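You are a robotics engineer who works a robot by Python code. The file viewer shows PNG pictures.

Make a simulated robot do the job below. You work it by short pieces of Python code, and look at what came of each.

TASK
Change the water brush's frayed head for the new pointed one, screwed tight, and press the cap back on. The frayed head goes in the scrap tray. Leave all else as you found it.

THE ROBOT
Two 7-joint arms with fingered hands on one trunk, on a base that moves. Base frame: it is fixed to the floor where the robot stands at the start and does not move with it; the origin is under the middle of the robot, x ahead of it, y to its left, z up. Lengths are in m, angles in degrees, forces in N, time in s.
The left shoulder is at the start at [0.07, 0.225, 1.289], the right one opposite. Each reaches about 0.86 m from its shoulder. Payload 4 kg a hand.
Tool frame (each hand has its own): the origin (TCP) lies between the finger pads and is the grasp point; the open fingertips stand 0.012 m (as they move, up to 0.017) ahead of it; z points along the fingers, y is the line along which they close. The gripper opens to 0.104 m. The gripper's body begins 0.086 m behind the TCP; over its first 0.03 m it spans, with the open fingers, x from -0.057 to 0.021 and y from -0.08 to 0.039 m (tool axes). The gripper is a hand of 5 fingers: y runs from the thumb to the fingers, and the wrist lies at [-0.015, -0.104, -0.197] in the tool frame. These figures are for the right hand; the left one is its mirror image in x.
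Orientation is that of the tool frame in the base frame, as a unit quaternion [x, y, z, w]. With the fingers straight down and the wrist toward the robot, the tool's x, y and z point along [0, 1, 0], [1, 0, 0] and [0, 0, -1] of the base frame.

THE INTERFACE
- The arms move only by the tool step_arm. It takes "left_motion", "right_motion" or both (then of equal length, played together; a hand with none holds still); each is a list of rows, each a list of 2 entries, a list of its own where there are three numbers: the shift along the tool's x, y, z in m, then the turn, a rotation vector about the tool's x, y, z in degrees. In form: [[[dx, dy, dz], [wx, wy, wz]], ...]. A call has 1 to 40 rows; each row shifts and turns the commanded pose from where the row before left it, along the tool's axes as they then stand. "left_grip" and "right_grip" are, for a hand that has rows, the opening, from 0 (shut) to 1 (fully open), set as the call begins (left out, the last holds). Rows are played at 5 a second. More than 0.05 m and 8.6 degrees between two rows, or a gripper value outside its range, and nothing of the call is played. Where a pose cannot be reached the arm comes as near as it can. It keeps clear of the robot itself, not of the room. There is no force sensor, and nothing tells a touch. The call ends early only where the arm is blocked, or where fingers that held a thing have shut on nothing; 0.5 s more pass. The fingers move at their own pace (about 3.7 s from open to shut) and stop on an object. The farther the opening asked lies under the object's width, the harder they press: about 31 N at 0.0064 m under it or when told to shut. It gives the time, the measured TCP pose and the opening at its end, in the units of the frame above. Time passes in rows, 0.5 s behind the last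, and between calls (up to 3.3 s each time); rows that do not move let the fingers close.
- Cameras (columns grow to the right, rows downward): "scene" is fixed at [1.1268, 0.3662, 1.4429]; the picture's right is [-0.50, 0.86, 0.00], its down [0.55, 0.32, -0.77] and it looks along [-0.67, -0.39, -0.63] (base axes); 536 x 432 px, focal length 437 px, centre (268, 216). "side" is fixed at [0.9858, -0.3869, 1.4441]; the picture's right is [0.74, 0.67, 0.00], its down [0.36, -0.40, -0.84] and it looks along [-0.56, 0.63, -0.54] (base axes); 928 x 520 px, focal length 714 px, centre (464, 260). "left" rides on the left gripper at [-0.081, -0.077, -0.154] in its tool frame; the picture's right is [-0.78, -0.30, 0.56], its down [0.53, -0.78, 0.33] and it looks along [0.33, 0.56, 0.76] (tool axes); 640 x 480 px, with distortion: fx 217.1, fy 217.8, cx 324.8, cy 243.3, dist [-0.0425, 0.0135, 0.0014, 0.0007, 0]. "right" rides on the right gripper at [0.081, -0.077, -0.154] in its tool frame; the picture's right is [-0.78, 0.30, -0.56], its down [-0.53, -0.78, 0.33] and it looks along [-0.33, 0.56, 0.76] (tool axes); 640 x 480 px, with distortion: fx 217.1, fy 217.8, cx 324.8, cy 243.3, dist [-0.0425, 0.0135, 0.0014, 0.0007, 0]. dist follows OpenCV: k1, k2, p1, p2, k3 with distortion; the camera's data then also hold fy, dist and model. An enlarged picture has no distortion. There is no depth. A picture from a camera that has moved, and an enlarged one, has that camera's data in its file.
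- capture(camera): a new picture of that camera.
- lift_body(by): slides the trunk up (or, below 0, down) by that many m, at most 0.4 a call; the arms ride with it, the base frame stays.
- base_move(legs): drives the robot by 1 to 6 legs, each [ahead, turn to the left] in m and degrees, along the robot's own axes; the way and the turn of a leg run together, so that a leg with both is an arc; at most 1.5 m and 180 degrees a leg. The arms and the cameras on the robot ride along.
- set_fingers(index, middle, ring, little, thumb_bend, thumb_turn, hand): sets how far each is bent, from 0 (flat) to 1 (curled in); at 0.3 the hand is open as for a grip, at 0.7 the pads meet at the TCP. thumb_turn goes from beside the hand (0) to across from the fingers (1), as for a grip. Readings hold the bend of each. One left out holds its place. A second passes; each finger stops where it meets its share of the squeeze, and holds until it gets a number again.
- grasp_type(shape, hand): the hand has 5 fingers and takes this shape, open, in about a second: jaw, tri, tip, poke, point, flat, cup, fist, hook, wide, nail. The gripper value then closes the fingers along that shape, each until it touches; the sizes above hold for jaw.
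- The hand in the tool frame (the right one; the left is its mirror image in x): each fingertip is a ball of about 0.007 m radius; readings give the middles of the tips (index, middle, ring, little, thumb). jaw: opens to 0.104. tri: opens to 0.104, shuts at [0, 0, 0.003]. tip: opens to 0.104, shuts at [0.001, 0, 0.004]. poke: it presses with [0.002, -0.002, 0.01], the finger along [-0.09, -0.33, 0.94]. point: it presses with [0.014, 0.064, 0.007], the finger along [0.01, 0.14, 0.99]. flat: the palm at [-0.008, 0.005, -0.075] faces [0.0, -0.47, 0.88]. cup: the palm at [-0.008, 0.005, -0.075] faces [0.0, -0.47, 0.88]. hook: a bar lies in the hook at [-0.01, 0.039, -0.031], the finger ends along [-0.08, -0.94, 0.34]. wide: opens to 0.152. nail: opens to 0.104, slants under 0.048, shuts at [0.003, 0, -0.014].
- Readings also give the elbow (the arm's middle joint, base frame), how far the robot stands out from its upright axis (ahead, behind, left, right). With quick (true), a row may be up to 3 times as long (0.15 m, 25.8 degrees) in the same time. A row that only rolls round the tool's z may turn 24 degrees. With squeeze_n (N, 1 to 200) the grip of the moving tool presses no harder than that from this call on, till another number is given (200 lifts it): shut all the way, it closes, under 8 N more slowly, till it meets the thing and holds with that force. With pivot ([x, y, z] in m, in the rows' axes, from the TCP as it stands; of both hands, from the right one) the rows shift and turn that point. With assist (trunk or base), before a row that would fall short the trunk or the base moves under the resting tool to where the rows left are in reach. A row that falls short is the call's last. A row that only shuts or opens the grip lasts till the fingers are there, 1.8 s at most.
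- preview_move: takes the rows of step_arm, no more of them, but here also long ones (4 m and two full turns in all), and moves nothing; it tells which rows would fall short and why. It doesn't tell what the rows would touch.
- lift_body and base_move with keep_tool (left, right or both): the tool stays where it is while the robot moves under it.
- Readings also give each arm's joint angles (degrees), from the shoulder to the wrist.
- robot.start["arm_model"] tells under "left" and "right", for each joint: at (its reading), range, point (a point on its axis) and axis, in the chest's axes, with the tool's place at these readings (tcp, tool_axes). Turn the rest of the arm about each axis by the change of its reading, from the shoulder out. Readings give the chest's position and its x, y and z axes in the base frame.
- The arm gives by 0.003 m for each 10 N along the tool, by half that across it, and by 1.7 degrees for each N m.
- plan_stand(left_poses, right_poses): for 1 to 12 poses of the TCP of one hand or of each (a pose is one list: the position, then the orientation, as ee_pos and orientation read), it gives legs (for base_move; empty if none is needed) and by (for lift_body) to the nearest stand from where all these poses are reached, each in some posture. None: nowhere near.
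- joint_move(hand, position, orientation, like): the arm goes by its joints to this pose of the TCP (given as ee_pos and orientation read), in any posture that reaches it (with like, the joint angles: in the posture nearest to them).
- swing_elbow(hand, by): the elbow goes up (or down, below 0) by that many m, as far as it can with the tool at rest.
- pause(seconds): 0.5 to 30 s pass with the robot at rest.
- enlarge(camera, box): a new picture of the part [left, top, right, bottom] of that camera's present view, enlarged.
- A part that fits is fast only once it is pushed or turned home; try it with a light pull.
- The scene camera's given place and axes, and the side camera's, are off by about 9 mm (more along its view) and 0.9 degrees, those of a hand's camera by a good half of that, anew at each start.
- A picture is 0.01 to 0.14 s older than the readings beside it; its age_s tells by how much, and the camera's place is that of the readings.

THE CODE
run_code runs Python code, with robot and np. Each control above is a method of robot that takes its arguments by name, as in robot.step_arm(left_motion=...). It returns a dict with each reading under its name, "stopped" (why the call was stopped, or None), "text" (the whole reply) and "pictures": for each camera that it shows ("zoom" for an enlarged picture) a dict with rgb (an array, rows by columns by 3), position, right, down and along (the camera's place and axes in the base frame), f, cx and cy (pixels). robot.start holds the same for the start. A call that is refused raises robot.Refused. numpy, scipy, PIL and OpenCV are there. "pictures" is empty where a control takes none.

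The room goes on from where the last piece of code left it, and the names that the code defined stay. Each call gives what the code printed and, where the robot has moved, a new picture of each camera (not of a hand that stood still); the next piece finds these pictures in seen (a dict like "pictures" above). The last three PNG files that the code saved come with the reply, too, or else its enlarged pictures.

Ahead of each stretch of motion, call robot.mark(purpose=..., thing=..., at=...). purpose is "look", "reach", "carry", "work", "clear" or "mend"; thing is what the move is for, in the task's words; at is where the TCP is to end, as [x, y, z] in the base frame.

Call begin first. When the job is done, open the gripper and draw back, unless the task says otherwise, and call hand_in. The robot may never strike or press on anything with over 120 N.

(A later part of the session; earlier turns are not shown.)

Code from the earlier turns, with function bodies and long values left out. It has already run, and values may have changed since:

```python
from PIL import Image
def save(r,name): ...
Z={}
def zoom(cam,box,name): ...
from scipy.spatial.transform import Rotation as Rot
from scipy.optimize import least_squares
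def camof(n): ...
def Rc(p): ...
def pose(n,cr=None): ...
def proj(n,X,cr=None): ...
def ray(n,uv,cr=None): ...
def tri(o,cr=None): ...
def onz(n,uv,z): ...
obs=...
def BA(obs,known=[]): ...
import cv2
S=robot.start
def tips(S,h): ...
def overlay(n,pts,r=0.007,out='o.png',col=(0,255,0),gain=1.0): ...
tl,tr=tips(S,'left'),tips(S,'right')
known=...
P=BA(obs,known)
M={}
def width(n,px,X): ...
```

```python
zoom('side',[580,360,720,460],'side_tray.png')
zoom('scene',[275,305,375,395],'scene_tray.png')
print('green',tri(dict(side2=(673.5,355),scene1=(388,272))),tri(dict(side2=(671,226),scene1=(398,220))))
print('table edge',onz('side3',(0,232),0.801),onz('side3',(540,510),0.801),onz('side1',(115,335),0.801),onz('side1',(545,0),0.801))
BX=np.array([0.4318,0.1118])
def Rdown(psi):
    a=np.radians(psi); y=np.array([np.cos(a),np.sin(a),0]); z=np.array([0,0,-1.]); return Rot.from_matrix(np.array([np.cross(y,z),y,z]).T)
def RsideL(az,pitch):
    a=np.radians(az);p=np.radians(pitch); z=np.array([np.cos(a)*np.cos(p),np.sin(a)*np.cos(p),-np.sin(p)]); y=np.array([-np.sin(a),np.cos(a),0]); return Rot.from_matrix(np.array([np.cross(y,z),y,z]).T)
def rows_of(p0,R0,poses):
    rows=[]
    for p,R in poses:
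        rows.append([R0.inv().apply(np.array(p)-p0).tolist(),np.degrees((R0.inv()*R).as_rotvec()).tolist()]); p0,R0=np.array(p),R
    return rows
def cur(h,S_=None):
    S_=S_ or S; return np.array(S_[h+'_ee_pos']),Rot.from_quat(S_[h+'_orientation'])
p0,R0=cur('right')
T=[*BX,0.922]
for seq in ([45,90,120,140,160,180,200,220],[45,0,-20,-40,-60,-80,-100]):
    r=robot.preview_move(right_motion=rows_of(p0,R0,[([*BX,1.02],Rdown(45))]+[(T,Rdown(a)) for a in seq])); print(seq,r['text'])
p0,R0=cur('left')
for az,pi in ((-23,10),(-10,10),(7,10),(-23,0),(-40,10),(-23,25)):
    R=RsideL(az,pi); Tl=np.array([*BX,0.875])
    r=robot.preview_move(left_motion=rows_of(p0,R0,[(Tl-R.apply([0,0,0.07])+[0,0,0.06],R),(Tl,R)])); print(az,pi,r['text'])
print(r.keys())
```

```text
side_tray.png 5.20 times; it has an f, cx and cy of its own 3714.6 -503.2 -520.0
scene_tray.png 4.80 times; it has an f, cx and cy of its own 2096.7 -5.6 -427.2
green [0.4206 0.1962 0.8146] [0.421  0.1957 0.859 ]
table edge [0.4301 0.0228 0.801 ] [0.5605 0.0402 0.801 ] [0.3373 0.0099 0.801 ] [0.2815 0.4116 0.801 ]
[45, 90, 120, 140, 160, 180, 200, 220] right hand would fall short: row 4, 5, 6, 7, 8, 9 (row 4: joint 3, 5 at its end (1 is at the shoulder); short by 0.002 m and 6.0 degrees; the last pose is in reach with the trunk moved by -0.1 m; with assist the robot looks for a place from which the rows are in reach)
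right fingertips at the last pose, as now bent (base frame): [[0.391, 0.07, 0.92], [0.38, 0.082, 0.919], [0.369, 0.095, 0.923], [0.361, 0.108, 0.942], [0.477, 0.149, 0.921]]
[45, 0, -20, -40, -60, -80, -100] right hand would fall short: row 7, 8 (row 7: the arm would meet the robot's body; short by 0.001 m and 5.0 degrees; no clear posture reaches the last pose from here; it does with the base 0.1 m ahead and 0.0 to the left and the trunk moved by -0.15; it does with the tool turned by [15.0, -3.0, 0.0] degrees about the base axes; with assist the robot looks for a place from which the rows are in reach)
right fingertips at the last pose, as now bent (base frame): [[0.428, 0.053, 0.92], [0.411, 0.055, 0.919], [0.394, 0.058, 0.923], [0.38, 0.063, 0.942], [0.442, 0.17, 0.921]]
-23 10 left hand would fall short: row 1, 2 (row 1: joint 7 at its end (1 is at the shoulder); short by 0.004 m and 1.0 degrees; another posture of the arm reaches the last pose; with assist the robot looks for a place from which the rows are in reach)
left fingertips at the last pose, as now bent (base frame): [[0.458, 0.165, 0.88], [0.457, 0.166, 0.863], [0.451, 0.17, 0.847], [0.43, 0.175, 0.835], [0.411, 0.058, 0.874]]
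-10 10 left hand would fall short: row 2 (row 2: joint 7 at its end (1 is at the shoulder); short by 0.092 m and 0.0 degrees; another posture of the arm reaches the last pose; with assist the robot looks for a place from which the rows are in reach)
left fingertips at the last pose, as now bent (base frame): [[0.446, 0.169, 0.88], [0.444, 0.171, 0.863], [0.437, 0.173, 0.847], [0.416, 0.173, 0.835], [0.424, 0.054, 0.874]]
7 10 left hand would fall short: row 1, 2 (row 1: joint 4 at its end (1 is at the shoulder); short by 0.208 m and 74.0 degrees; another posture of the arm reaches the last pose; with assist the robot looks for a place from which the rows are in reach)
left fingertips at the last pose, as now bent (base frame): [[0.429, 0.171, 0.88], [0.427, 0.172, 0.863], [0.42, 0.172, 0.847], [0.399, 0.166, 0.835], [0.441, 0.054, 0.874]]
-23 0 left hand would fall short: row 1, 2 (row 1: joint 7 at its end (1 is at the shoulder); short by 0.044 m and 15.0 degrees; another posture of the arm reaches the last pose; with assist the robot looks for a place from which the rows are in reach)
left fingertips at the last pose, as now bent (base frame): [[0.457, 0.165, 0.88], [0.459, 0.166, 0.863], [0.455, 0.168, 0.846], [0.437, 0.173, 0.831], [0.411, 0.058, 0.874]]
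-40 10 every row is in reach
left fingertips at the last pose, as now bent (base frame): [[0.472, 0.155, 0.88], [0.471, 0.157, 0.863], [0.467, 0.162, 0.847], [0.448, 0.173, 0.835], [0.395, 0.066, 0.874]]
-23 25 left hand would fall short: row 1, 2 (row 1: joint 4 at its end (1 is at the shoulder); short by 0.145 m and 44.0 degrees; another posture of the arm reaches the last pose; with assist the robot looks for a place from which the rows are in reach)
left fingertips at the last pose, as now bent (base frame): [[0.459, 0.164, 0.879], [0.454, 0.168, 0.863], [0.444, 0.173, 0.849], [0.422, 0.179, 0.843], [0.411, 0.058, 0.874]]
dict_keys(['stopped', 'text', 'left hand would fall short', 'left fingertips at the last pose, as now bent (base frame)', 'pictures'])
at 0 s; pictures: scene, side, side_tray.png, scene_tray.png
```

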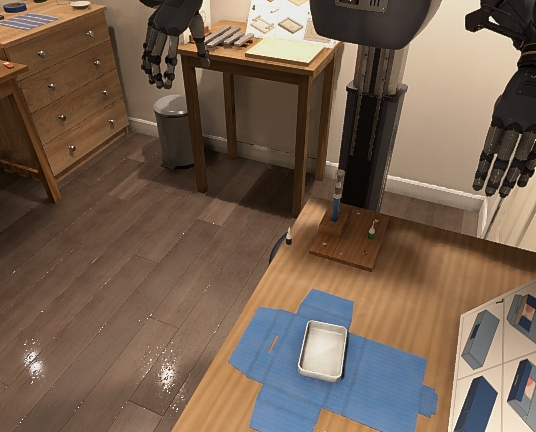

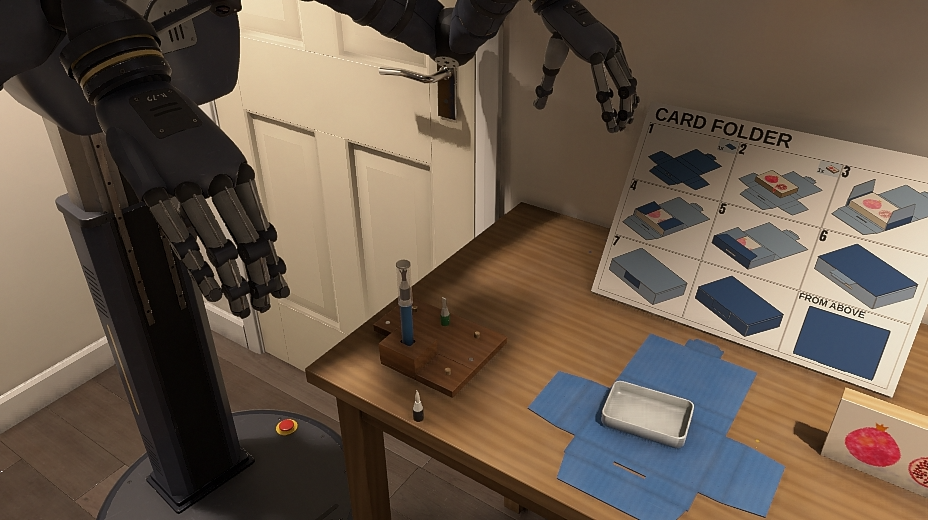

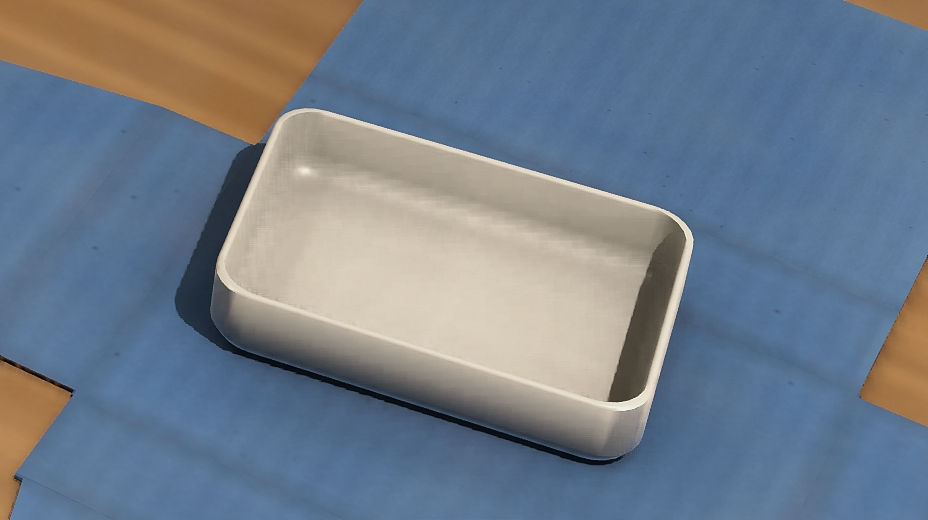

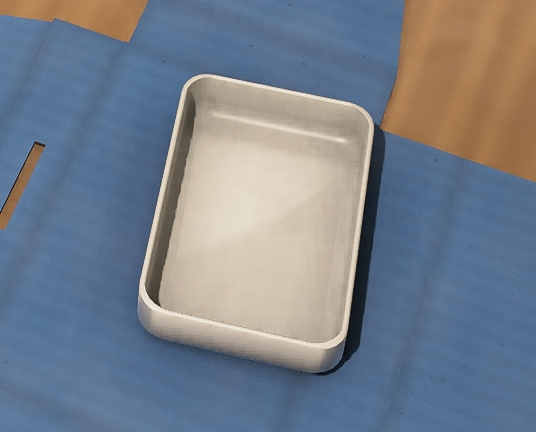

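```python
tc=[tri({'side_tray.png':a,'scene_tray.png':b}) for a,b in [((222,280),(191,79)),((290,112),(367,111)),((686,222),(337,343)),((637,406),(145,305))]]
print(np.array(tc),np.mean(tc,0)); TRAY=np.mean(tc,0)
AM=robot.start['arm_model']
def fk(h,q,chest=(0,0,1.29)):
    m=AM[h]; R=np.eye(3); t=np.zeros(3); pts=[]
    for i in range(7):
        p=np.array(m['point'][i]); a=np.array(m['axis'][i]); a=a/np.linalg.norm(a)
        pts.append(R@p+t)
        Ri=Rot.from_rotvec(a*np.radians(q[i]-m['at'][i])).as_matrix()
        t=t+R@(p-Ri@p); R=R@Ri
    return R@np.array(m['tcp'])+t+chest, R@np.array(m['tool_axes']).T, np.array(pts)+chest
def ik(h,p,R,q0,chest=(0,0,1.29),w=0.02):
    rg=np.array(AM[h]['range']); mid=rg.mean(1); hw=(rg[:,1]-rg[:,0])/2
    def res(q):
        pp,RR,_=fk(h,q,chest)
        return np.concatenate([(pp-p)*100,Rot.from_matrix(RR@R.as_matrix().T).as_rotvec()*30,w*10*((q-mid)/hw)**3])
    s=least_squares(res,np.clip(q0,rg[:,0]+1,rg[:,1]-1),bounds=(rg[:,0],rg[:,1]))
    return s.x,np.linalg.norm(s.fun[:6])
rng=np.random.default_rng(0)
for dz in (0,-0.1):
  for az,pi in ((-45,10),(-23,10),(-23,25),(7,10),(-83,25)):
    sols=[]
    for k in range(8):
        q0=np.array(S['left_joint angles']) if k==0 else np.array([rng.uniform(*r) for r in AM['left']['range']])*0.8
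        q,e=ik('left',np.array([*BX,0.875]),RsideL(az,pi),q0,(0,0,1.29+dz))
        if e<0.05 and not any(np.abs(q-s).max()<10 for s in sols): sols.append(q)
    for q in sols: print(dz,az,pi,q.round(0),fk('left',q,(0,0,1.29+dz))[2][[3,5]].round(2).tolist())
for dz in (0,-0.1):
    q=np.array(S['right_joint angles'])
    for a in (0,-60,-30,0,30,60,90,120,150,180):
        q,e=ik('right',np.array([*BX,0.922]),Rdown(a),q,(0,0,1.29+dz)); print(dz,a,q.round(0),round(e,2),fk('right',q,(0,0,1.29+dz))[2][[3,5]].round(2).tolist())
```

```text
[[0.6941 0.1835 0.8226]
 [0.6746 0.2442 0.8223]
 [0.765  0.2719 0.8235]
 [0.7841 0.2116 0.8227]] [0.7294 0.2278 0.8228]
0 -45 10 [-11.  33. -47. 104.  96.  42.  12.] [[0.03, 0.39, 1.01], [0.22, 0.18, 0.89]]
0 -45 10 [ -28.    6.  -14.  104. -129.  -10. -147.] [[-0.07, 0.26, 0.99], [0.22, 0.18, 0.89]]
0 -45 10 [  21.   43.  -90.  104.  -68.  -70. -160.] [[0.16, 0.44, 1.05], [0.22, 0.18, 0.89]]
0 -23 10 [-14.  17. -45. 101.  94.  60.   3.] [[0.0, 0.31, 0.98], [0.21, 0.09, 0.89]]
0 -23 10 [  10.   30.  -78.  101.  -66.  -87. -170.] [[0.13, 0.37, 1.0], [0.21, 0.09, 0.89]]
0 -23 25 [-21.   8. -33. 110. -72. -52. 152.] [[-0.03, 0.26, 0.98], [0.22, 0.09, 0.94]]
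0 -23 25 [-16.  16. -41. 110. 112.  61. -24.] [[-0.0, 0.3, 0.98], [0.22, 0.09, 0.94]]
0 7 10 [-10.  -3. -42.  86.  89.  86.   3.] [[0.03, 0.19, 0.96], [0.25, -0.02, 0.89]]
0 -83 25 [ -8.  42. -30. 105.  89. -11.  13.] [[0.05, 0.44, 1.04], [0.31, 0.28, 0.94]]
0 -83 25 [   2.   51.  -47.  105. -121.   -1. -128.] [[0.09, 0.47, 1.07], [0.31, 0.28, 0.94]]
0 -83 25 [  2.  50. -47. 105.  54.   1.  57.] [[0.09, 0.47, 1.07], [0.31, 0.28, 0.94]]
0 -83 25 [  75.  -23.  147.  105.  -20. -106.  -90.] [[0.36, 0.11, 1.19], [0.31, 0.28, 0.94]]
-0.1 -45 10 [-32.   3. -11. 124. -22. -11. 102.] [[-0.09, 0.24, 0.9], [0.22, 0.18, 0.89]]
-0.1 -45 10 [ -7.  42. -50. 124. 116.  50.  -7.] [[0.05, 0.44, 0.94], [0.22, 0.18, 0.89]]
-0.1 -45 10 [  38.   50. -103.  124.  -56.  -80. -169.] [[0.2, 0.47, 1.01], [0.22, 0.18, 0.89]]
-0.1 -45 10 [170. 140. 134. 124. 116.  48.  -9.] [[0.04, 0.43, 0.93], [0.22, 0.18, 0.89]]
-0.1 -23 10 [-22.  12. -36. 120. -79. -54. 160.] [[-0.04, 0.28, 0.88], [0.21, 0.09, 0.89]]
-0.1 -23 10 [-16.  19. -43. 120. 104.  62. -17.] [[-0.0, 0.32, 0.88], [0.21, 0.09, 0.89]]
-0.1 -23 25 [-20.   9. -36. 128. -61. -63. 133.] [[-0.02, 0.27, 0.88], [0.22, 0.09, 0.94]]
-0.1 -23 25 [-16.  14. -40. 128. 120.  68. -44.] [[-0.0, 0.29, 0.87], [0.22, 0.09, 0.94]]
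-0.1 7 10 [-10.  -2. -45. 105. -91. -89. 164.] [[0.03, 0.2, 0.86], [0.25, -0.02, 0.89]]
-0.1 7 10 [-11.  -3. -44. 105.  88.  87. -16.] [[0.02, 0.19, 0.86], [0.25, -0.02, 0.89]]
-0.1 -83 25 [ -5.  53. -29. 122.  44. -16.  71.] [[0.07, 0.48, 0.98], [0.31, 0.28, 0.94]]
-0.1 -83 25 [ 46.  68. -93. 122. 127.  20.   5.] [[0.17, 0.52, 1.09], [0.31, 0.28, 0.94]]
-0.1 -83 25 [  65.   66. -115.  122.  -59.  -27. -163.] [[0.2, 0.52, 1.12], [0.31, 0.28, 0.94]]
-0.1 -83 25 [  -9.   48.  -23.  122. -127.   20. -122.] [[0.05, 0.46, 0.96], [0.31, 0.28, 0.94]]
0 0 [  83.   -4. -114.   99. -137.   82.  -63.] 0.0 [[0.39, -0.18, 1.24], [0.33, 0.1, 1.12]]
0 -60 [  81.  -20. -113.   72. -108.  102.  -24.] 0.0 [[0.37, -0.09, 1.23], [0.37, 0.19, 1.12]]
0 -30 [  83.  -14. -114.   87. -122.   94.  -42.] 0.0 [[0.38, -0.13, 1.24], [0.33, 0.15, 1.12]]
0 0 [  83.   -4. -114.   99. -137.   82.  -63.] 0.0 [[0.39, -0.18, 1.24], [0.33, 0.1, 1.12]]
0 30 [  77.    7. -109.  104. -146.   66.  -95.] 0.0 [[0.39, -0.25, 1.21], [0.35, 0.05, 1.12]]
0 60 [  78.   13. -108.  101. -134.   44. -132.] 0.0 [[0.39, -0.28, 1.22], [0.39, 0.01, 1.12]]
0 90 [ 101.   -1. -137.   96.  -90.    6. -172.] 1.76 [[0.4, -0.21, 1.34], [0.43, 0.01, 1.12]]
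0 120 [ 104.  -11. -147.   79. -164.  -33. -113.] 1.05 [[0.39, -0.15, 1.35], [0.49, 0.02, 1.12]]
0 150 [ 108.  -15. -147.   78. -164.  -46. -132.] 6.72 [[0.38, -0.13, 1.37], [0.49, 0.05, 1.14]]
0 180 [ 118.  -23. -147.   83. -164.  -53. -149.] 12.31 [[0.34, -0.09, 1.42], [0.45, 0.09, 1.18]]
-0.1 0 [  99.   -4. -110.  106. -122.   82.  -63.] 0.0 [[0.39, -0.18, 1.23], [0.33, 0.1, 1.12]]
-0.1 -60 [  99.  -20. -112.   79.  -91.  102.  -24.] 0.0 [[0.37, -0.09, 1.23], [0.37, 0.19, 1.12]]
-0.1 -30 [ 101.  -13. -111.   94. -106.   93.  -41.] 0.0 [[0.38, -0.13, 1.24], [0.33, 0.15, 1.12]]
-0.1 0 [  99.   -4. -110.  106. -122.   82.  -63.] 0.0 [[0.39, -0.18, 1.23], [0.33, 0.1, 1.12]]
-0.1 30 [  93.    8. -105.  111. -131.   68.  -94.] 0.0 [[0.4, -0.25, 1.2], [0.35, 0.05, 1.12]]
-0.1 60 [  92.   14. -105.  108. -120.   47. -132.] 0.0 [[0.39, -0.29, 1.2], [0.39, 0.01, 1.12]]
-0.1 90 [ 124.   -9. -145.   98. -141.  -16. -102.] 0.0 [[0.35, -0.16, 1.36], [0.45, 0.01, 1.12]]
-0.1 120 [ 119.  -11. -146.   84. -161.  -41. -107.] 0.0 [[0.36, -0.15, 1.33], [0.5, 0.03, 1.12]]
-0.1 150 [ 118.  -17. -147.   74. -164.  -60. -125.] 2.58 [[0.35, -0.12, 1.32], [0.51, 0.07, 1.13]]
-0.1 180 [ 125.  -23. -147.   77. -164.  -68. -146.] 7.82 [[0.33, -0.09, 1.35], [0.48, 0.1, 1.15]]
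at 0 s; pictures: none, as the robot has not moved
```

```python
Z['side0']=robot.start['pictures']['side']; Z['scene0']=robot.start['pictures']['scene']
print('wall foot',onz('side0',(262,355),0),onz('side0',(300,372),0))
print('poster foot',onz('side0',(592,291),0.801),onz('side0',(893,395),0.801))
for dz in (0,-0.1):
  for az,pi in ((30,10),(45,10),(45,20),(60,10)):
    sols=[]
    for k in range(6):
        q0=np.array(S['right_joint angles']) if k==0 else np.array([rng.uniform(*r) for r in AM['right']['range']])*0.8
        q,e=ik('right',np.array([*BX,0.879]),RsideL(az,pi)*Rot.from_euler('z',180,degrees=True),q0,(0,0,1.29+dz))
        if e<0.05 and not any(np.abs(q-s).max()<10 for s in sols): sols.append(q)
    for q in sols: print(dz,az,pi,q.round(0),fk('right',q,(0,0,1.29+dz))[2][[3,5]].round(2).tolist())
def RsideR(az,pi): return RsideL(az,pi)*Rot.from_euler('z',180,degrees=True)
for dz in (0,):
    q=np.array(S['left_joint angles'])
    for a in (0,30,60,90,60,30,0,-30,-60,-90,-120,-150):
        q,e=ik('left',np.array([*BX,0.922]),Rdown(a),q,(0,0,1.29+dz)); print(dz,a,q.round(0),round(e,2),fk('left',q,(0,0,1.29+dz))[2][[3,5]].round(2).tolist())
p0,R0=cur('left')
for seq in ([0,20,40,60,80,100],[0,-20,-40,-60,-80,-100,-120,-140,-160]):
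    r=robot.preview_move(left_motion=rows_of(p0,R0,[([*BX,1.02],Rdown(0))]+[(T,Rdown(a)) for a in seq])); print(seq,r['text'].split('\n')[0])
r=robot.preview_move(left_motion=rows_of(p0,R0,[([*BX,1.02],Rdown(0)),([0.72,0.225,0.9],Rdown(0)),([0.72,0.225,0.825],Rdown(0)),([0.72,0.225,0.9],Rdown(0)),([0.516,0.045,0.9],Rdown(0)),([0.516,0.045,0.815],Rdown(0))])); print(r['text'].split('\n')[0])
p0,R0=cur('right')
for az,pi in ((30,10),(45,10),(45,20),(60,10)):
    R=RsideR(az,pi); Tl=np.array([*BX,0.879])
    r=robot.preview_move(right_motion=rows_of(p0,R0,[(Tl-R.apply([0,0,0.07])+[0,0,0.03],R),(Tl,R)])); print(az,pi,r['text'].split('\n')[0])
```

```text
wall foot [-0.6275  0.4637  0.    ] [-0.4749  0.4934  0.    ]
poster foot [0.5251 0.4201 0.801 ] [0.9429 0.4794 0.801 ]
0 30 10 [  2.  -6. -66.  76.  95.  73.   0.] [[0.09, -0.17, 0.96], [0.21, 0.1, 0.9]]
0 30 10 [ -19.  -22.  -36.   76. -123.  -47. -172.] [[-0.01, -0.09, 1.0], [0.21, 0.1, 0.9]]
0 45 10 [ -20.  -15.  -33.   85. -123.  -27. -172.] [[-0.02, -0.13, 0.99], [0.22, 0.05, 0.9]]
0 45 10 [  31.    7. -103.   85.  -53.  -86. -169.] [[0.24, -0.24, 1.01], [0.22, 0.05, 0.9]]
0 45 10 [  2.   4. -65.  85.  98.  57.  -2.] [[0.09, -0.23, 0.96], [0.22, 0.05, 0.9]]
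0 45 20 [  46.    3. -117.   91.  -29.  -95. -169.] [[0.3, -0.22, 1.05], [0.22, 0.05, 0.93]]
0 45 20 [  0.   3. -63.  91. 110.  58. -21.] [[0.08, -0.22, 0.96], [0.22, 0.05, 0.93]]
0 60 10 [ -19.  -10.  -29.   90. -137.   -7. -156.] [[-0.02, -0.16, 0.98], [0.24, -0.01, 0.9]]
0 60 10 [  2.  11. -62.  90. 100.  38.  -3.] [[0.09, -0.27, 0.96], [0.24, -0.01, 0.9]]
0 60 10 [  39.   14. -110.   90.  -53.  -74. -164.] [[0.27, -0.28, 1.03], [0.24, -0.01, 0.9]]
-0.1 30 10 [  1.  -5. -66.  95. 100.  75. -19.] [[0.08, -0.18, 0.86], [0.21, 0.1, 0.9]]
-0.1 45 10 [  1.   4. -64. 104. 109.  60. -24.] [[0.09, -0.23, 0.86], [0.22, 0.05, 0.9]]
-0.1 45 10 [ -4.   1. -58. 104. -75. -53. 154.] [[0.05, -0.21, 0.86], [0.22, 0.05, 0.9]]
-0.1 45 10 [  51.    5. -114.  104.  -34. -103. -172.] [[0.32, -0.24, 0.98], [0.22, 0.05, 0.9]]
-0.1 45 20 [  85.  -17. -139.  108. -164.  107.   42.] [[0.38, -0.11, 1.15], [0.22, 0.05, 0.93]]
-0.1 45 20 [ -3.  -0. -59. 108. -63. -61. 137.] [[0.07, -0.21, 0.86], [0.22, 0.05, 0.93]]
-0.1 45 20 [  1.   2. -62. 108. 119.  65. -41.] [[0.08, -0.22, 0.86], [0.22, 0.05, 0.93]]
-0.1 60 10 [ -28.  -23.  -25.  109. -162.   12. -145.] [[-0.06, -0.09, 0.92], [0.24, -0.01, 0.9]]
-0.1 60 10 [  6.  14. -63. 109. 122.  46. -27.] [[0.11, -0.29, 0.87], [0.24, -0.01, 0.9]]
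-0.1 60 10 [-13.   0. -43. 109. -55. -26. 130.] [[0.01, -0.21, 0.86], [0.24, -0.01, 0.9]]
0 0 [ 48.  42. -81. 126.  17. -86.  82.] 0.0 [[0.26, 0.43, 1.12], [0.33, 0.13, 1.12]]
0 30 [  71.   30. -104.  121.   33. -101.  126.] 0.0 [[0.35, 0.38, 1.19], [0.33, 0.07, 1.12]]
0 60 [  83.   19. -114.  111.   59. -102.  159.] 0.0 [[0.38, 0.31, 1.24], [0.37, 0.03, 1.12]]
0 90 [  71.   18.  -99.   99.   66. -115.  172.] 0.94 [[0.37, 0.31, 1.19], [0.42, 0.01, 1.12]]
0 60 [  83.   19. -114.  111.   59. -102.  159.] 0.0 [[0.38, 0.31, 1.24], [0.37, 0.03, 1.12]]
0 30 [  71.   30. -104.  121.   33. -101.  126.] 0.0 [[0.35, 0.38, 1.19], [0.33, 0.07, 1.12]]
0 0 [ 48.  42. -81. 126.  17. -86.  82.] 0.0 [[0.26, 0.43, 1.12], [0.33, 0.13, 1.12]]
0 -30 [ 40.  49. -68. 125.  29. -65.  44.] 0.0 [[0.22, 0.46, 1.12], [0.35, 0.18, 1.12]]
0 -60 [ 40.  51. -63. 118.  58. -54.  -1.] 0.0 [[0.22, 0.47, 1.12], [0.39, 0.21, 1.12]]
0 -90 [ 47.  47. -65. 107.  85. -60. -43.] 0.0 [[0.25, 0.45, 1.13], [0.45, 0.22, 1.12]]
0 -120 [ 57.  41. -75.  95. 101. -73. -75.] 0.0 [[0.29, 0.43, 1.15], [0.5, 0.19, 1.12]]
0 -150 [  68.   33.  -87.   86.  109.  -85. -101.] 0.0 [[0.34, 0.39, 1.18], [0.53, 0.15, 1.12]]
[0, 20, 40, 60, 80, 100] left hand would fall short: row 7 (row 7: joint 6, 7 at its end (1 is at the shoulder); short by 0.001 m and 13.0 degrees; another posture of the arm reaches the last pose; with assist the robot looks for a place from which the rows are in reach)
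[0, -20, -40, -60, -80, -100, -120, -140, -160] every row is in reach
every row is in reach
30 10 right hand would fall short: row 1, 2 (row 1: joint 3, 6 at its end (1 is at the shoulder); short by 0.081 m and 21.0 degrees; another posture of the arm reaches the last pose; with assist the robot looks for a place from which the rows are in reach)
45 10 right hand would fall short: row 1, 2 (row 1: joint 5 at its end (1 is at the shoulder); short by 0.214 m and 53.0 degrees; another posture of the arm reaches the last pose; with assist the robot looks for a place from which the rows are in reach)
45 20 right hand would fall short: row 1, 2 (row 1: joint 3, 5 at its end (1 is at the shoulder); short by 0.152 m and 36.0 degrees; another posture of the arm reaches the last pose; with assist the robot looks for a place from which the rows are in reach)
60 10 right hand would fall short: row 1, 2 (row 1: joint 5 at its end (1 is at the shoulder); short by 0.185 m and 45.0 degrees; another posture of the arm reaches the last pose; with assist the robot looks for a place from which the rows are in reach)
at 0 s; pictures: scene, side
```

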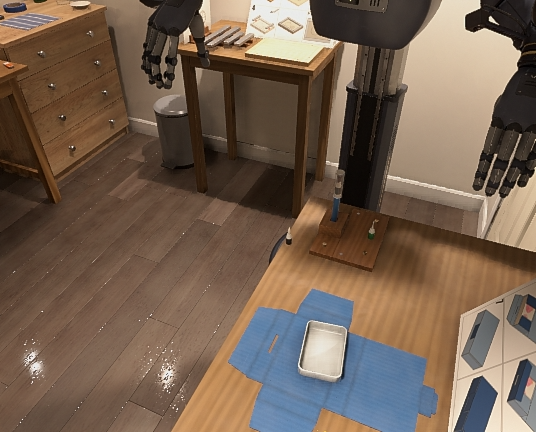

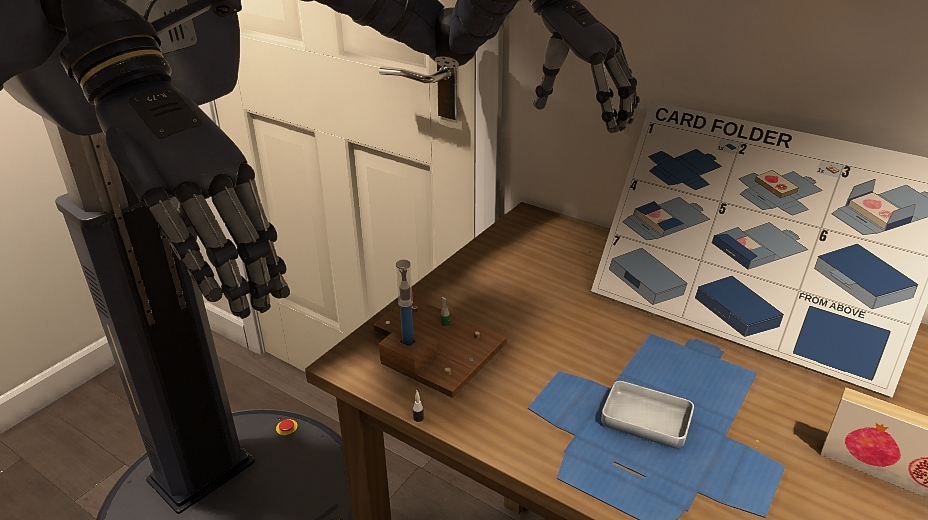

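```python
def ik_fix(h,p,R,q0,j,val,chest=(0,0,1.29)):
    def res(q):
        pp,RR,_=fk(h,q,chest)
        return np.concatenate([(pp-p)*100,Rot.from_matrix(RR@R.as_matrix().T).as_rotvec()*30,[(q[j]-val)]])
    s=least_squares(res,q0); return s.x,np.linalg.norm(s.fun)
for az,pi in ((45,15),(45,20),(52,15),(52,20)):
    q=np.array([46,3,-117,91,-29,-95,-169.])
    for q1 in (30,40,50,60,70):
        q,e=ik_fix('right',np.array([*BX,0.879]),RsideR(az,pi),q,0,q1); print(az,pi,q.round(0),round(e,3),fk('right',q)[2][[3,5]].round(2).tolist())
R=RsideR(48,17); pre=np.array([*BX,0.879])-R.apply([0,0,0.07])+[0,0,0.03]
qs=np.array(S['right_joint angles'])
for q0,q1 in (([46,3,-117,91,-29,-95,-169.],52),([0,3,-63,91,110,58,-21.],0)):
    qe,e=ik_fix('right',pre,R,np.array(q0),0,q1); print(pre,qe.round(0),e)
    for s in np.linspace(0,1,11):
        pp,RR,pts=fk('right',qs+(qe-qs)*s); print(round(s,1),pp.round(3),RR[:,2].round(2),RR[:,0].round(2),pts[3].round(2),pts[5].round(2))
zoom('side',[0,0,330,200],'side_rarm.png')
```

```text
45 15 [  30.    8. -100.   88.  -50.  -84. -177.] 0.0 [[0.23, -0.25, 1.0], [0.22, 0.05, 0.92]]
45 15 [  40.    5. -112.   88.  -39.  -92. -169.] 0.0 [[0.28, -0.23, 1.03], [0.22, 0.05, 0.92]]
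45 15 [  50.   -1. -125.   88.  -27.  -99. -159.] 0.0 [[0.31, -0.2, 1.07], [0.22, 0.05, 0.92]]
45 15 [  60.  -10. -139.   88.  -10. -103. -145.] 0.0 [[0.34, -0.16, 1.12], [0.22, 0.05, 0.92]]
45 15 [  70.  -25. -156.   88.   13. -103. -126.] 0.0 [[0.34, -0.08, 1.17], [0.22, 0.05, 0.92]]
45 20 [  30.    8.  -98.   91.  -46.  -85. -183.] 0.0 [[0.23, -0.25, 1.0], [0.22, 0.05, 0.93]]
45 20 [  40.    5. -110.   91.  -36.  -92. -175.] 0.0 [[0.28, -0.24, 1.03], [0.22, 0.05, 0.93]]
45 20 [  50.    1. -122.   91.  -24.  -98. -165.] 0.0 [[0.32, -0.21, 1.07], [0.22, 0.05, 0.93]]
45 20 [  60.   -7. -135.   91.   -9. -102. -152.] 0.0 [[0.34, -0.17, 1.12], [0.22, 0.05, 0.93]]
45 20 [  70.  -20. -149.   91.   10. -101. -135.] 0.0 [[0.35, -0.1, 1.17], [0.22, 0.05, 0.93]]
52 15 [  30.   12.  -98.   91.  -52.  -76. -178.] 0.0 [[0.23, -0.27, 1.01], [0.23, 0.02, 0.92]]
52 15 [  40.    9. -111.   91.  -43.  -84. -171.] 0.0 [[0.28, -0.26, 1.03], [0.23, 0.02, 0.92]]
52 15 [  50.    4. -124.   91.  -33.  -91. -161.] 0.0 [[0.32, -0.23, 1.07], [0.23, 0.02, 0.92]]
52 15 [  60.   -4. -138.   91.  -19.  -97. -149.] 0.0 [[0.35, -0.19, 1.11], [0.23, 0.02, 0.92]]
52 15 [  70.  -19. -154.   91.    1. -100. -130.] 0.0 [[0.35, -0.11, 1.17], [0.23, 0.02, 0.92]]
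52 20 [  30.   12.  -97.   94.  -47.  -76. -185.] 0.0 [[0.23, -0.28, 1.01], [0.23, 0.03, 0.93]]
52 20 [  40.   10. -109.   94.  -39.  -83. -177.] 0.0 [[0.28, -0.26, 1.03], [0.23, 0.03, 0.93]]
52 20 [  50.    5. -121.   94.  -30.  -90. -168.] 0.0 [[0.32, -0.24, 1.07], [0.23, 0.03, 0.93]]
52 20 [  60.   -2. -134.   94.  -17.  -95. -155.] 0.0 [[0.35, -0.2, 1.11], [0.23, 0.03, 0.93]]
52 20 [  70.  -14. -148.   94.   -1.  -98. -139.] 0.0 [[0.36, -0.13, 1.17], [0.23, 0.03, 0.93]]
[0.387  0.0621 0.9295] [  52.   10. -125.  110.  -32. -106. -168.] 1.2828593917902059e-12
0.0 [ 0.54  -0.17   1.147] [-0. -0. -1.] [-0.  1. -0.] [ 0.31 -0.44  1.22] [ 0.44 -0.18  1.34]
0.1 [ 0.507 -0.063  1.106] [-0.11  0.2  -0.97] [-0.33  0.92  0.23] [ 0.32 -0.42  1.21] [ 0.44 -0.15  1.3 ]
0.2 [0.453 0.029 1.09 ] [-0.28  0.41 -0.87] [-0.51  0.71  0.49] [ 0.33 -0.41  1.19] [ 0.43 -0.12  1.25]
0.3 [0.399 0.099 1.097] [-0.44  0.59 -0.68] [-0.52  0.45  0.73] [ 0.33 -0.39  1.18] [ 0.42 -0.09  1.21]
0.4 [0.362 0.147 1.117] [-0.53  0.74 -0.42] [-0.42  0.2   0.88] [ 0.33 -0.37  1.16] [ 0.4  -0.07  1.16]
0.5 [0.352 0.175 1.133] [-0.5   0.85 -0.15] [-0.28  0.01  0.96] [ 0.34 -0.36  1.15] [ 0.37 -0.05  1.12]
0.6 [0.363 0.186 1.13 ] [-0.35  0.94  0.06] [-0.14 -0.11  0.98] [ 0.34 -0.34  1.13] [ 0.34 -0.03  1.09]
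0.7 [0.384 0.182 1.101] [-0.1   0.98  0.15] [-0.04 -0.15  0.99] [ 0.33 -0.32  1.12] [ 0.3  -0.02  1.05]
0.8 [0.401 0.161 1.048] [0.19 0.98 0.09] [ 0.05 -0.1   0.99] [ 0.33 -0.3   1.1 ] [ 0.26 -0.01  1.02]
0.9 [0.403 0.12  0.985] [ 0.44  0.89 -0.08] [0.12 0.02 0.99] [ 0.33 -0.28  1.09] [ 0.22 -0.01  1.  ]
1.0 [0.387 0.062 0.929] [ 0.64  0.71 -0.29] [0.2  0.22 0.96] [ 0.32 -0.27  1.08] [ 0.18 -0.01  0.97]
[0.387  0.0621 0.9295] [  0.  17. -70. 110. 113.  63. -22.] 5.2659754683643686e-11
0.0 [ 0.54  -0.17   1.147] [-0. -0. -1.] [-0.  1. -0.] [ 0.31 -0.44  1.22] [ 0.44 -0.18  1.34]
0.1 [ 0.437 -0.093  1.081] [-0.48  0.24 -0.84] [0.01 0.96 0.27] [ 0.31 -0.43  1.19] [ 0.44 -0.17  1.29]
0.2 [ 0.327 -0.039  1.08 ] [-0.84  0.36 -0.41] [0.2 0.9 0.4] [ 0.3  -0.42  1.15] [ 0.44 -0.15  1.24]
0.3 [ 0.248 -0.009  1.131] [-0.91  0.38  0.17] [0.41 0.86 0.31] [ 0.29 -0.4   1.12] [ 0.42 -0.13  1.19]
0.4 [ 0.222 -0.002  1.203] [-0.66  0.31  0.68] [0.48 0.87 0.07] [ 0.27 -0.39  1.09] [ 0.41 -0.12  1.14]
0.5 [ 0.252 -0.008  1.26 ] [-0.18  0.24  0.95] [ 0.33  0.93 -0.17] [ 0.25 -0.38  1.06] [ 0.38 -0.1   1.1 ]
0.6 [ 0.318 -0.017  1.274] [0.34 0.21 0.91] [ 0.    0.97 -0.22] [ 0.22 -0.36  1.03] [ 0.35 -0.08  1.06]
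0.7 [ 0.39  -0.018  1.234] [0.74 0.26 0.62] [-0.33  0.95 -0.01] [ 0.19 -0.35  1.01] [ 0.31 -0.06  1.03]
0.8 [ 0.436 -0.007  1.147] [0.89 0.38 0.23] [-0.45  0.8   0.4 ] [ 0.15 -0.33  0.99] [ 0.27 -0.05  1.  ]
0.9 [0.438 0.021 1.036] [ 0.83  0.55 -0.11] [-0.25  0.54  0.8 ] [ 0.12 -0.32  0.98] [ 0.23 -0.03  0.98]
1.0 [0.387 0.062 0.929] [ 0.64  0.71 -0.29] [0.2  0.22 0.96] [ 0.08 -0.3   0.97] [ 0.18 -0.01  0.97]
side_rarm.png 2.60 times; it has an f, cx and cy of its own 1857.3 1206.4 676.0
at 0 s; pictures: side_rarm.png
```

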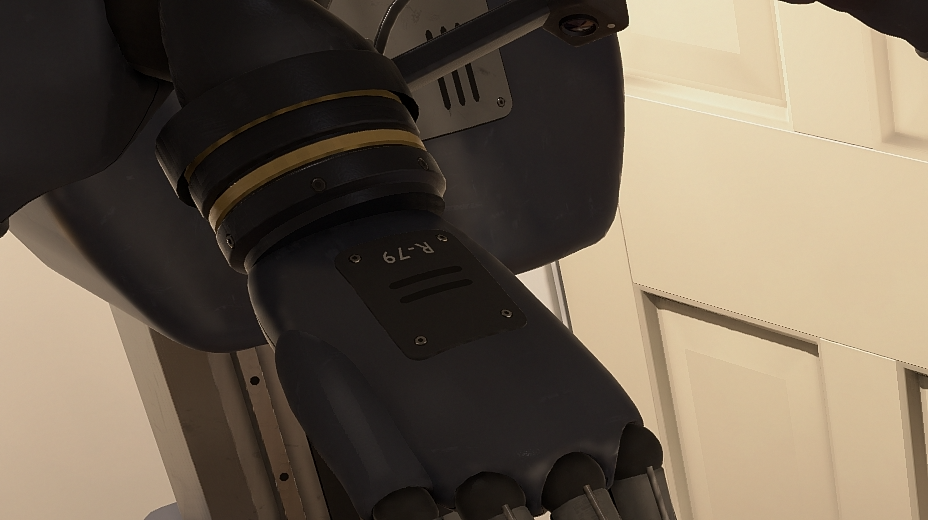

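```python
from scipy.spatial.transform import Slerp
AZ,PI=56,16
RH=RsideR(AZ,PI)
preR=np.array([*BX,0.879])-RH.apply([0,0,0.05])+[0,0,0.015]
qe,e=ik_fix('right',preR,RH,np.array([46,3,-117,91,-29,-95,-169.]),0,57); print(preR,qe.round(0))
def bez(c,s):
    c=[np.array(x,float) for x in c]
    while len(c)>1: c=[a+(b-a)*s for a,b in zip(c[:-1],c[1:])]
    return c[0]
p0,R0=cur('right')
ctrl=[p0,p0+[-0.04,0.06,-0.08],preR-RH.apply([0,0,0.07])+[0,0,0.04],preR]
N=16; ss=np.linspace(0,1,N+1)
def qpath(x,s): return bez([qs,x[:7],x[7:14],x[14:],qe],s)
rg=np.array(AM['right']['range'])
def res(x):
    r=[];Q=np.array([qpath(x,s) for s in ss]); F=[fk('right',q) for q in Q]
    for s,f in zip(ss,F): r+=list((f[0]-bez(ctrl,s))/0.02)
    for a,b in zip(F[:-1],F[1:]): r+=list(np.degrees(Rot.from_matrix(a[1].T@b[1]).as_rotvec())/3)
    r+=list((np.diff(Q,axis=0)/10).ravel())
    r+=list(np.maximum(0,np.maximum(rg[:,0]+8-Q,Q-rg[:,1]+8)).ravel())
    return np.array(r)
sol=least_squares(res,np.concatenate([qs+(qe-qs)*s for s in(.25,.5,.75)]),max_nfev=30)
for s in ss[::2]:
    q=qpath(sol.x,s);pp,RR,pts=fk('right',q); print(round(s,2),q.round(0),pp.round(3),RR[:,2].round(2),RR[:,0].round(2),pts[3].round(2))
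def ease(n): 
    u=np.arange(1,n+1)/n; return 0.5*u+0.5*(u*u*(3-2*u))
posesR=[(fk('right',qpath(sol.x,s))[0],Rot.from_matrix(fk('right',qpath(sol.x,s))[1])) for s in ease(26)]
posesR[-1]=(preR,RH)
rowsR=rows_of(p0,R0,posesR); print(np.linalg.norm(np.array(rowsR),axis=2).max(0))
print(robot.preview_move(right_motion=rowsR+rows_of(preR,RH,[([*BX,0.879],RH)]))['text'])
```

```text
[0.4049 0.072  0.9078] [  57.   10. -131.  106.  -33.  -96. -161.]
0.0 [  71.   44.  -57.  116. -128.   97. -121.] [ 0.54  -0.17   1.147] [-0. -0. -1.] [-0.  1. -0.] [ 0.31 -0.44  1.22]
0.12 [  75.   54.  -68.  117. -113.   69. -119.] [ 0.527 -0.145  1.119] [-0.08  0.29 -0.95] [-0.1   0.95  0.3 ] [ 0.27 -0.48  1.24]
0.25 [  77.   61.  -83.  116. -100.   44. -125.] [ 0.499 -0.119  1.081] [-0.2   0.53 -0.83] [-0.15  0.82  0.56] [ 0.25 -0.5   1.25]
0.38 [  79.   62.  -99.  116.  -88.   19. -134.] [ 0.471 -0.087  1.047] [-0.24  0.72 -0.65] [-0.15  0.64  0.76] [ 0.24 -0.51  1.25]
0.5 [  77.   58. -113.  116.  -76.   -6. -145.] [ 0.447 -0.052  1.017] [-0.19  0.86 -0.48] [-0.13  0.46  0.88] [ 0.26 -0.49  1.24]
0.62 [  74.   49. -123.  117.  -65.  -31. -154.] [ 0.428 -0.016  0.987] [-0.06  0.93 -0.36] [-0.08  0.35  0.93] [ 0.29 -0.46  1.22]
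0.75 [  68.   37. -129.  117.  -55.  -55. -161.] [0.409 0.017 0.956] [ 0.12  0.95 -0.3 ] [-0.    0.3   0.95] [ 0.32 -0.41  1.18]
0.88 [  62.   24. -131.  114.  -44.  -78. -164.] [0.396 0.048 0.928] [ 0.32  0.9  -0.29] [0.09 0.28 0.96] [ 0.34 -0.34  1.13]
1.0 [  57.   10. -131.  106.  -33.  -96. -161.] [0.405 0.072 0.908] [ 0.54  0.8  -0.28] [0.15 0.23 0.96] [ 0.34 -0.27  1.1 ]
[0.0202 5.6863]
every row is in reach
right fingertips at the last pose, as now bent (base frame): [[0.483, 0.083, 0.885], [0.481, 0.079, 0.869], [0.477, 0.072, 0.853], [0.462, 0.054, 0.844], [0.384, 0.146, 0.88]]
at 0 s; pictures: scene, side
```

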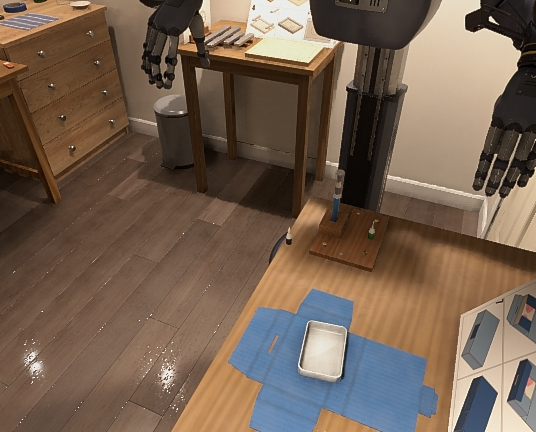

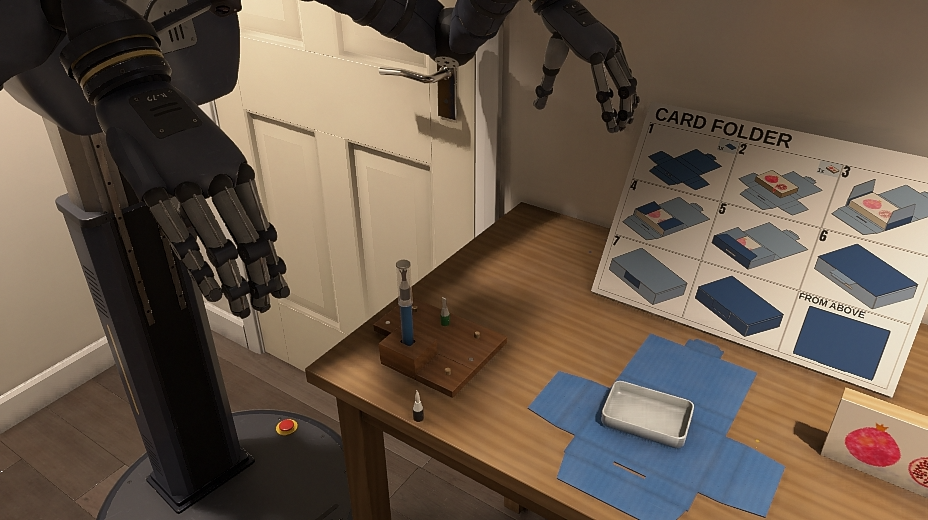

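```python
robot.mark(purpose='reach',thing='water brush barrel (right hand) and its cap (left hand)',at=[*BX,0.879])
r=robot.grasp_type(shape='tri',hand='right')
S=robot.grasp_type(shape='tri',hand='left')
print(S['text'])
```

```text
t: 1.8
left_ee_pos: [0.5034, 0.3657, 1.1023]
left_orientation: [0.707, 0.707, 0.0, 0.0]
left_opening: 0.1016
left_shape: tri
left_bend: [0.31, 0.3, 0.92, 0.92, 0.3, 0.97]
left_fingertips: [[-0.0079, 0.0577, 0.0033], [0.0086, 0.0591, 0.0037], [0.0248, -0.0077, -0.0494], [0.0364, -0.0088, -0.0541], [-0.0001, -0.059, 0.0022]]
left_joint angles: [24.6, 52.4, -1.2, 117.9, 50.5, -94.3, 22.5]
left_elbow: [0.1714, 0.4855, 1.1146]
right_ee_pos: [0.5397, -0.1692, 1.1455]
right_orientation: [0.707, 0.707, 0.0, 0.0]
right_opening: 0.1019
right_shape: tri
right_bend: [0.31, 0.3, 0.95, 0.96, 0.3, 0.97]
right_fingertips: [[0.0077, 0.0583, 0.0023], [-0.009, 0.0588, 0.0039], [-0.0249, -0.0065, -0.0554], [-0.0356, -0.0078, -0.0612], [0.0003, -0.0595, 0.0024]]
right_joint angles: [71.2, 43.6, -56.6, 116.4, -127.9, 96.7, -121.4]
right_elbow: [0.3109, -0.4387, 1.2197]
trunk travel left (down, up): [-0.784, 0.156]
robot x, y, heading: [-0.0006, -0.0013, -0.4]
stands out: [0.616, 0.27, 0.565, 0.517]
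chest position: [-0.0001, 0.0004, 1.2901]
chest axes: [[1.0, 0.0, -0.0001], [0.0, 1.0, -0.0001], [0.0001, 0.0001, 1.0]]
at 2 s; pictures: scene, side
```

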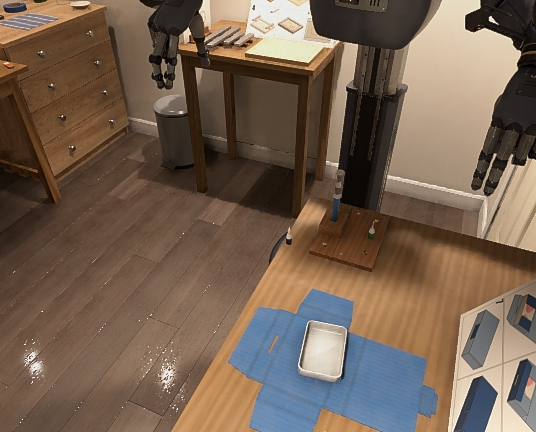

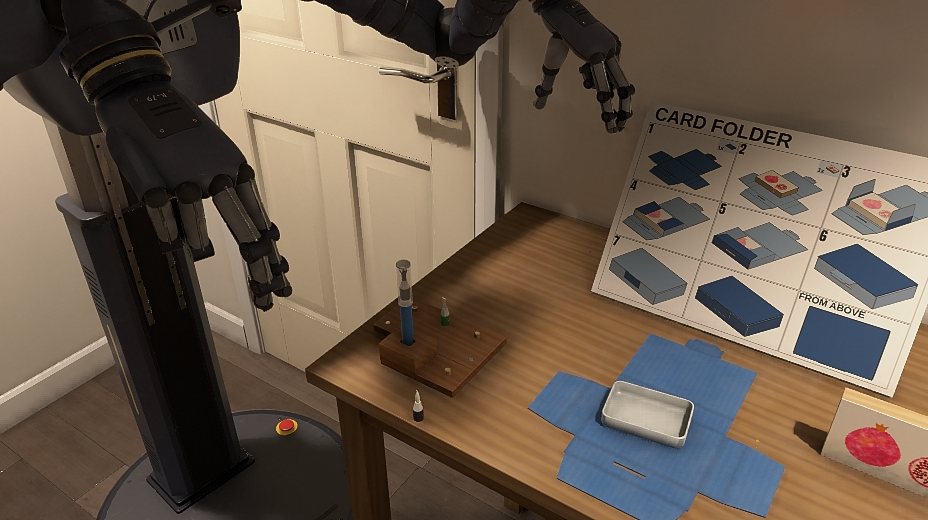

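```python
CMD={'left':cur('left'),'right':cur('right')}
def show(S):
    print('t',S['t'],'stopped',S['stopped'],'chest',S['chest position'])
    for h in ('left','right'):
        p,R=cur(h,S); cp,cR=CMD[h]
        print(h,p,'err mm',((p-cp)*1000).round(1),'deg',np.degrees((R*cR.inv()).as_rotvec()).round(2),'open',S[h+'_opening'],'q',S[h+'_joint angles'],'elbow',S[h+'_elbow'])
        f=S[h+'_fingertips']; print('   tips',f[0],f[1],f[4])
def go(left=None,right=None,**kw):
    global S
    a={}
    for h,ps in (('left',left),('right',right)):
        if ps is not None: a[h+'_motion']=rows_of(*CMD[h],ps)
    S=robot.step_arm(**a,**kw)
    for h,ps in (('left',left),('right',right)):
        if ps is not None: CMD[h]=(np.array(ps[-1][0],float),ps[-1][1])
    show(S)
    if S['stopped'] or 'short' in S['text']: print(S['text'])
    return S
def curve(h,ctrl,R1=None,n=10,r0=0,r1=1,start=None):
    p0,R0=start or CMD[h]; R1=R1 if R1 is not None else R0
    sl=Slerp([0,1],Rot.concatenate([R0,R1]))
    return [(bez([p0]+list(ctrl),s),sl(float(np.clip((s-r0)/(r1-r0),0,1)))) for s in ease(n)]
posesL=curve('left',[[0.45,0.16,1.07],[*BX,1.05],[*BX,0.99]],Rdown(25),26)
print(robot.preview_move(left_motion=rows_of(*CMD['left'],posesL),right_motion=rows_of(*CMD['right'],posesR))['text'])
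pv=robot.preview_move(left_motion=rows_of(*CMD['left'],posesL),right_motion=rows_of(*CMD['right'],posesR))['text']
if 'short' not in pv:
    robot.mark(purpose='reach',thing='water brush barrel (right hand) and its cap (left hand)',at=[*BX,0.879])
    go(posesL,posesR,left_grip=0.33,right_grip=0.42)
```

```text
every row is in reach
left fingertips at the last pose, as now bent (base frame): [[0.488, 0.13, 0.986], [0.482, 0.146, 0.985], [0.414, 0.132, 1.039], [0.409, 0.142, 1.045], [0.379, 0.088, 0.987]]
right fingertips at the last pose, as now bent (base frame): [[0.456, 0.043, 0.916], [0.455, 0.04, 0.899], [0.366, 0.026, 0.9], [0.36, 0.018, 0.892], [0.357, 0.107, 0.908]]
t 9.3 stopped None chest [0.0, 0.0005, 1.29]
left [0.4335 0.1128 0.9896] err mm [ 1.7  1.  -0.4] deg [ 0.25 -0.03 -0.09] open 0.0334 q [53.9, 32.2, -75.2, 128.3, 24.9, -115.1, 100.8] elbow [0.3031, 0.3854, 1.1256]
   tips [-0.0087, 0.0245, 0.0042] [0.0075, 0.0236, 0.0039] [-0.0007, -0.0252, 0.0026]
right [0.4077 0.071  0.9092] err mm [ 2.8 -1.   1.4] deg [-0.12  0.22 -0.29] open 0.0447 q [45.6, 17.9, -116.6, 106.2, -42.7, -86.7, -172.2] elbow [0.2935, -0.3093, 1.0599]
   tips [0.0085, 0.0286, 0.0042] [-0.0091, 0.0287, 0.0032] [0.0001, -0.0292, 0.0031]
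at 9 s; pictures: scene, right, left, side
```

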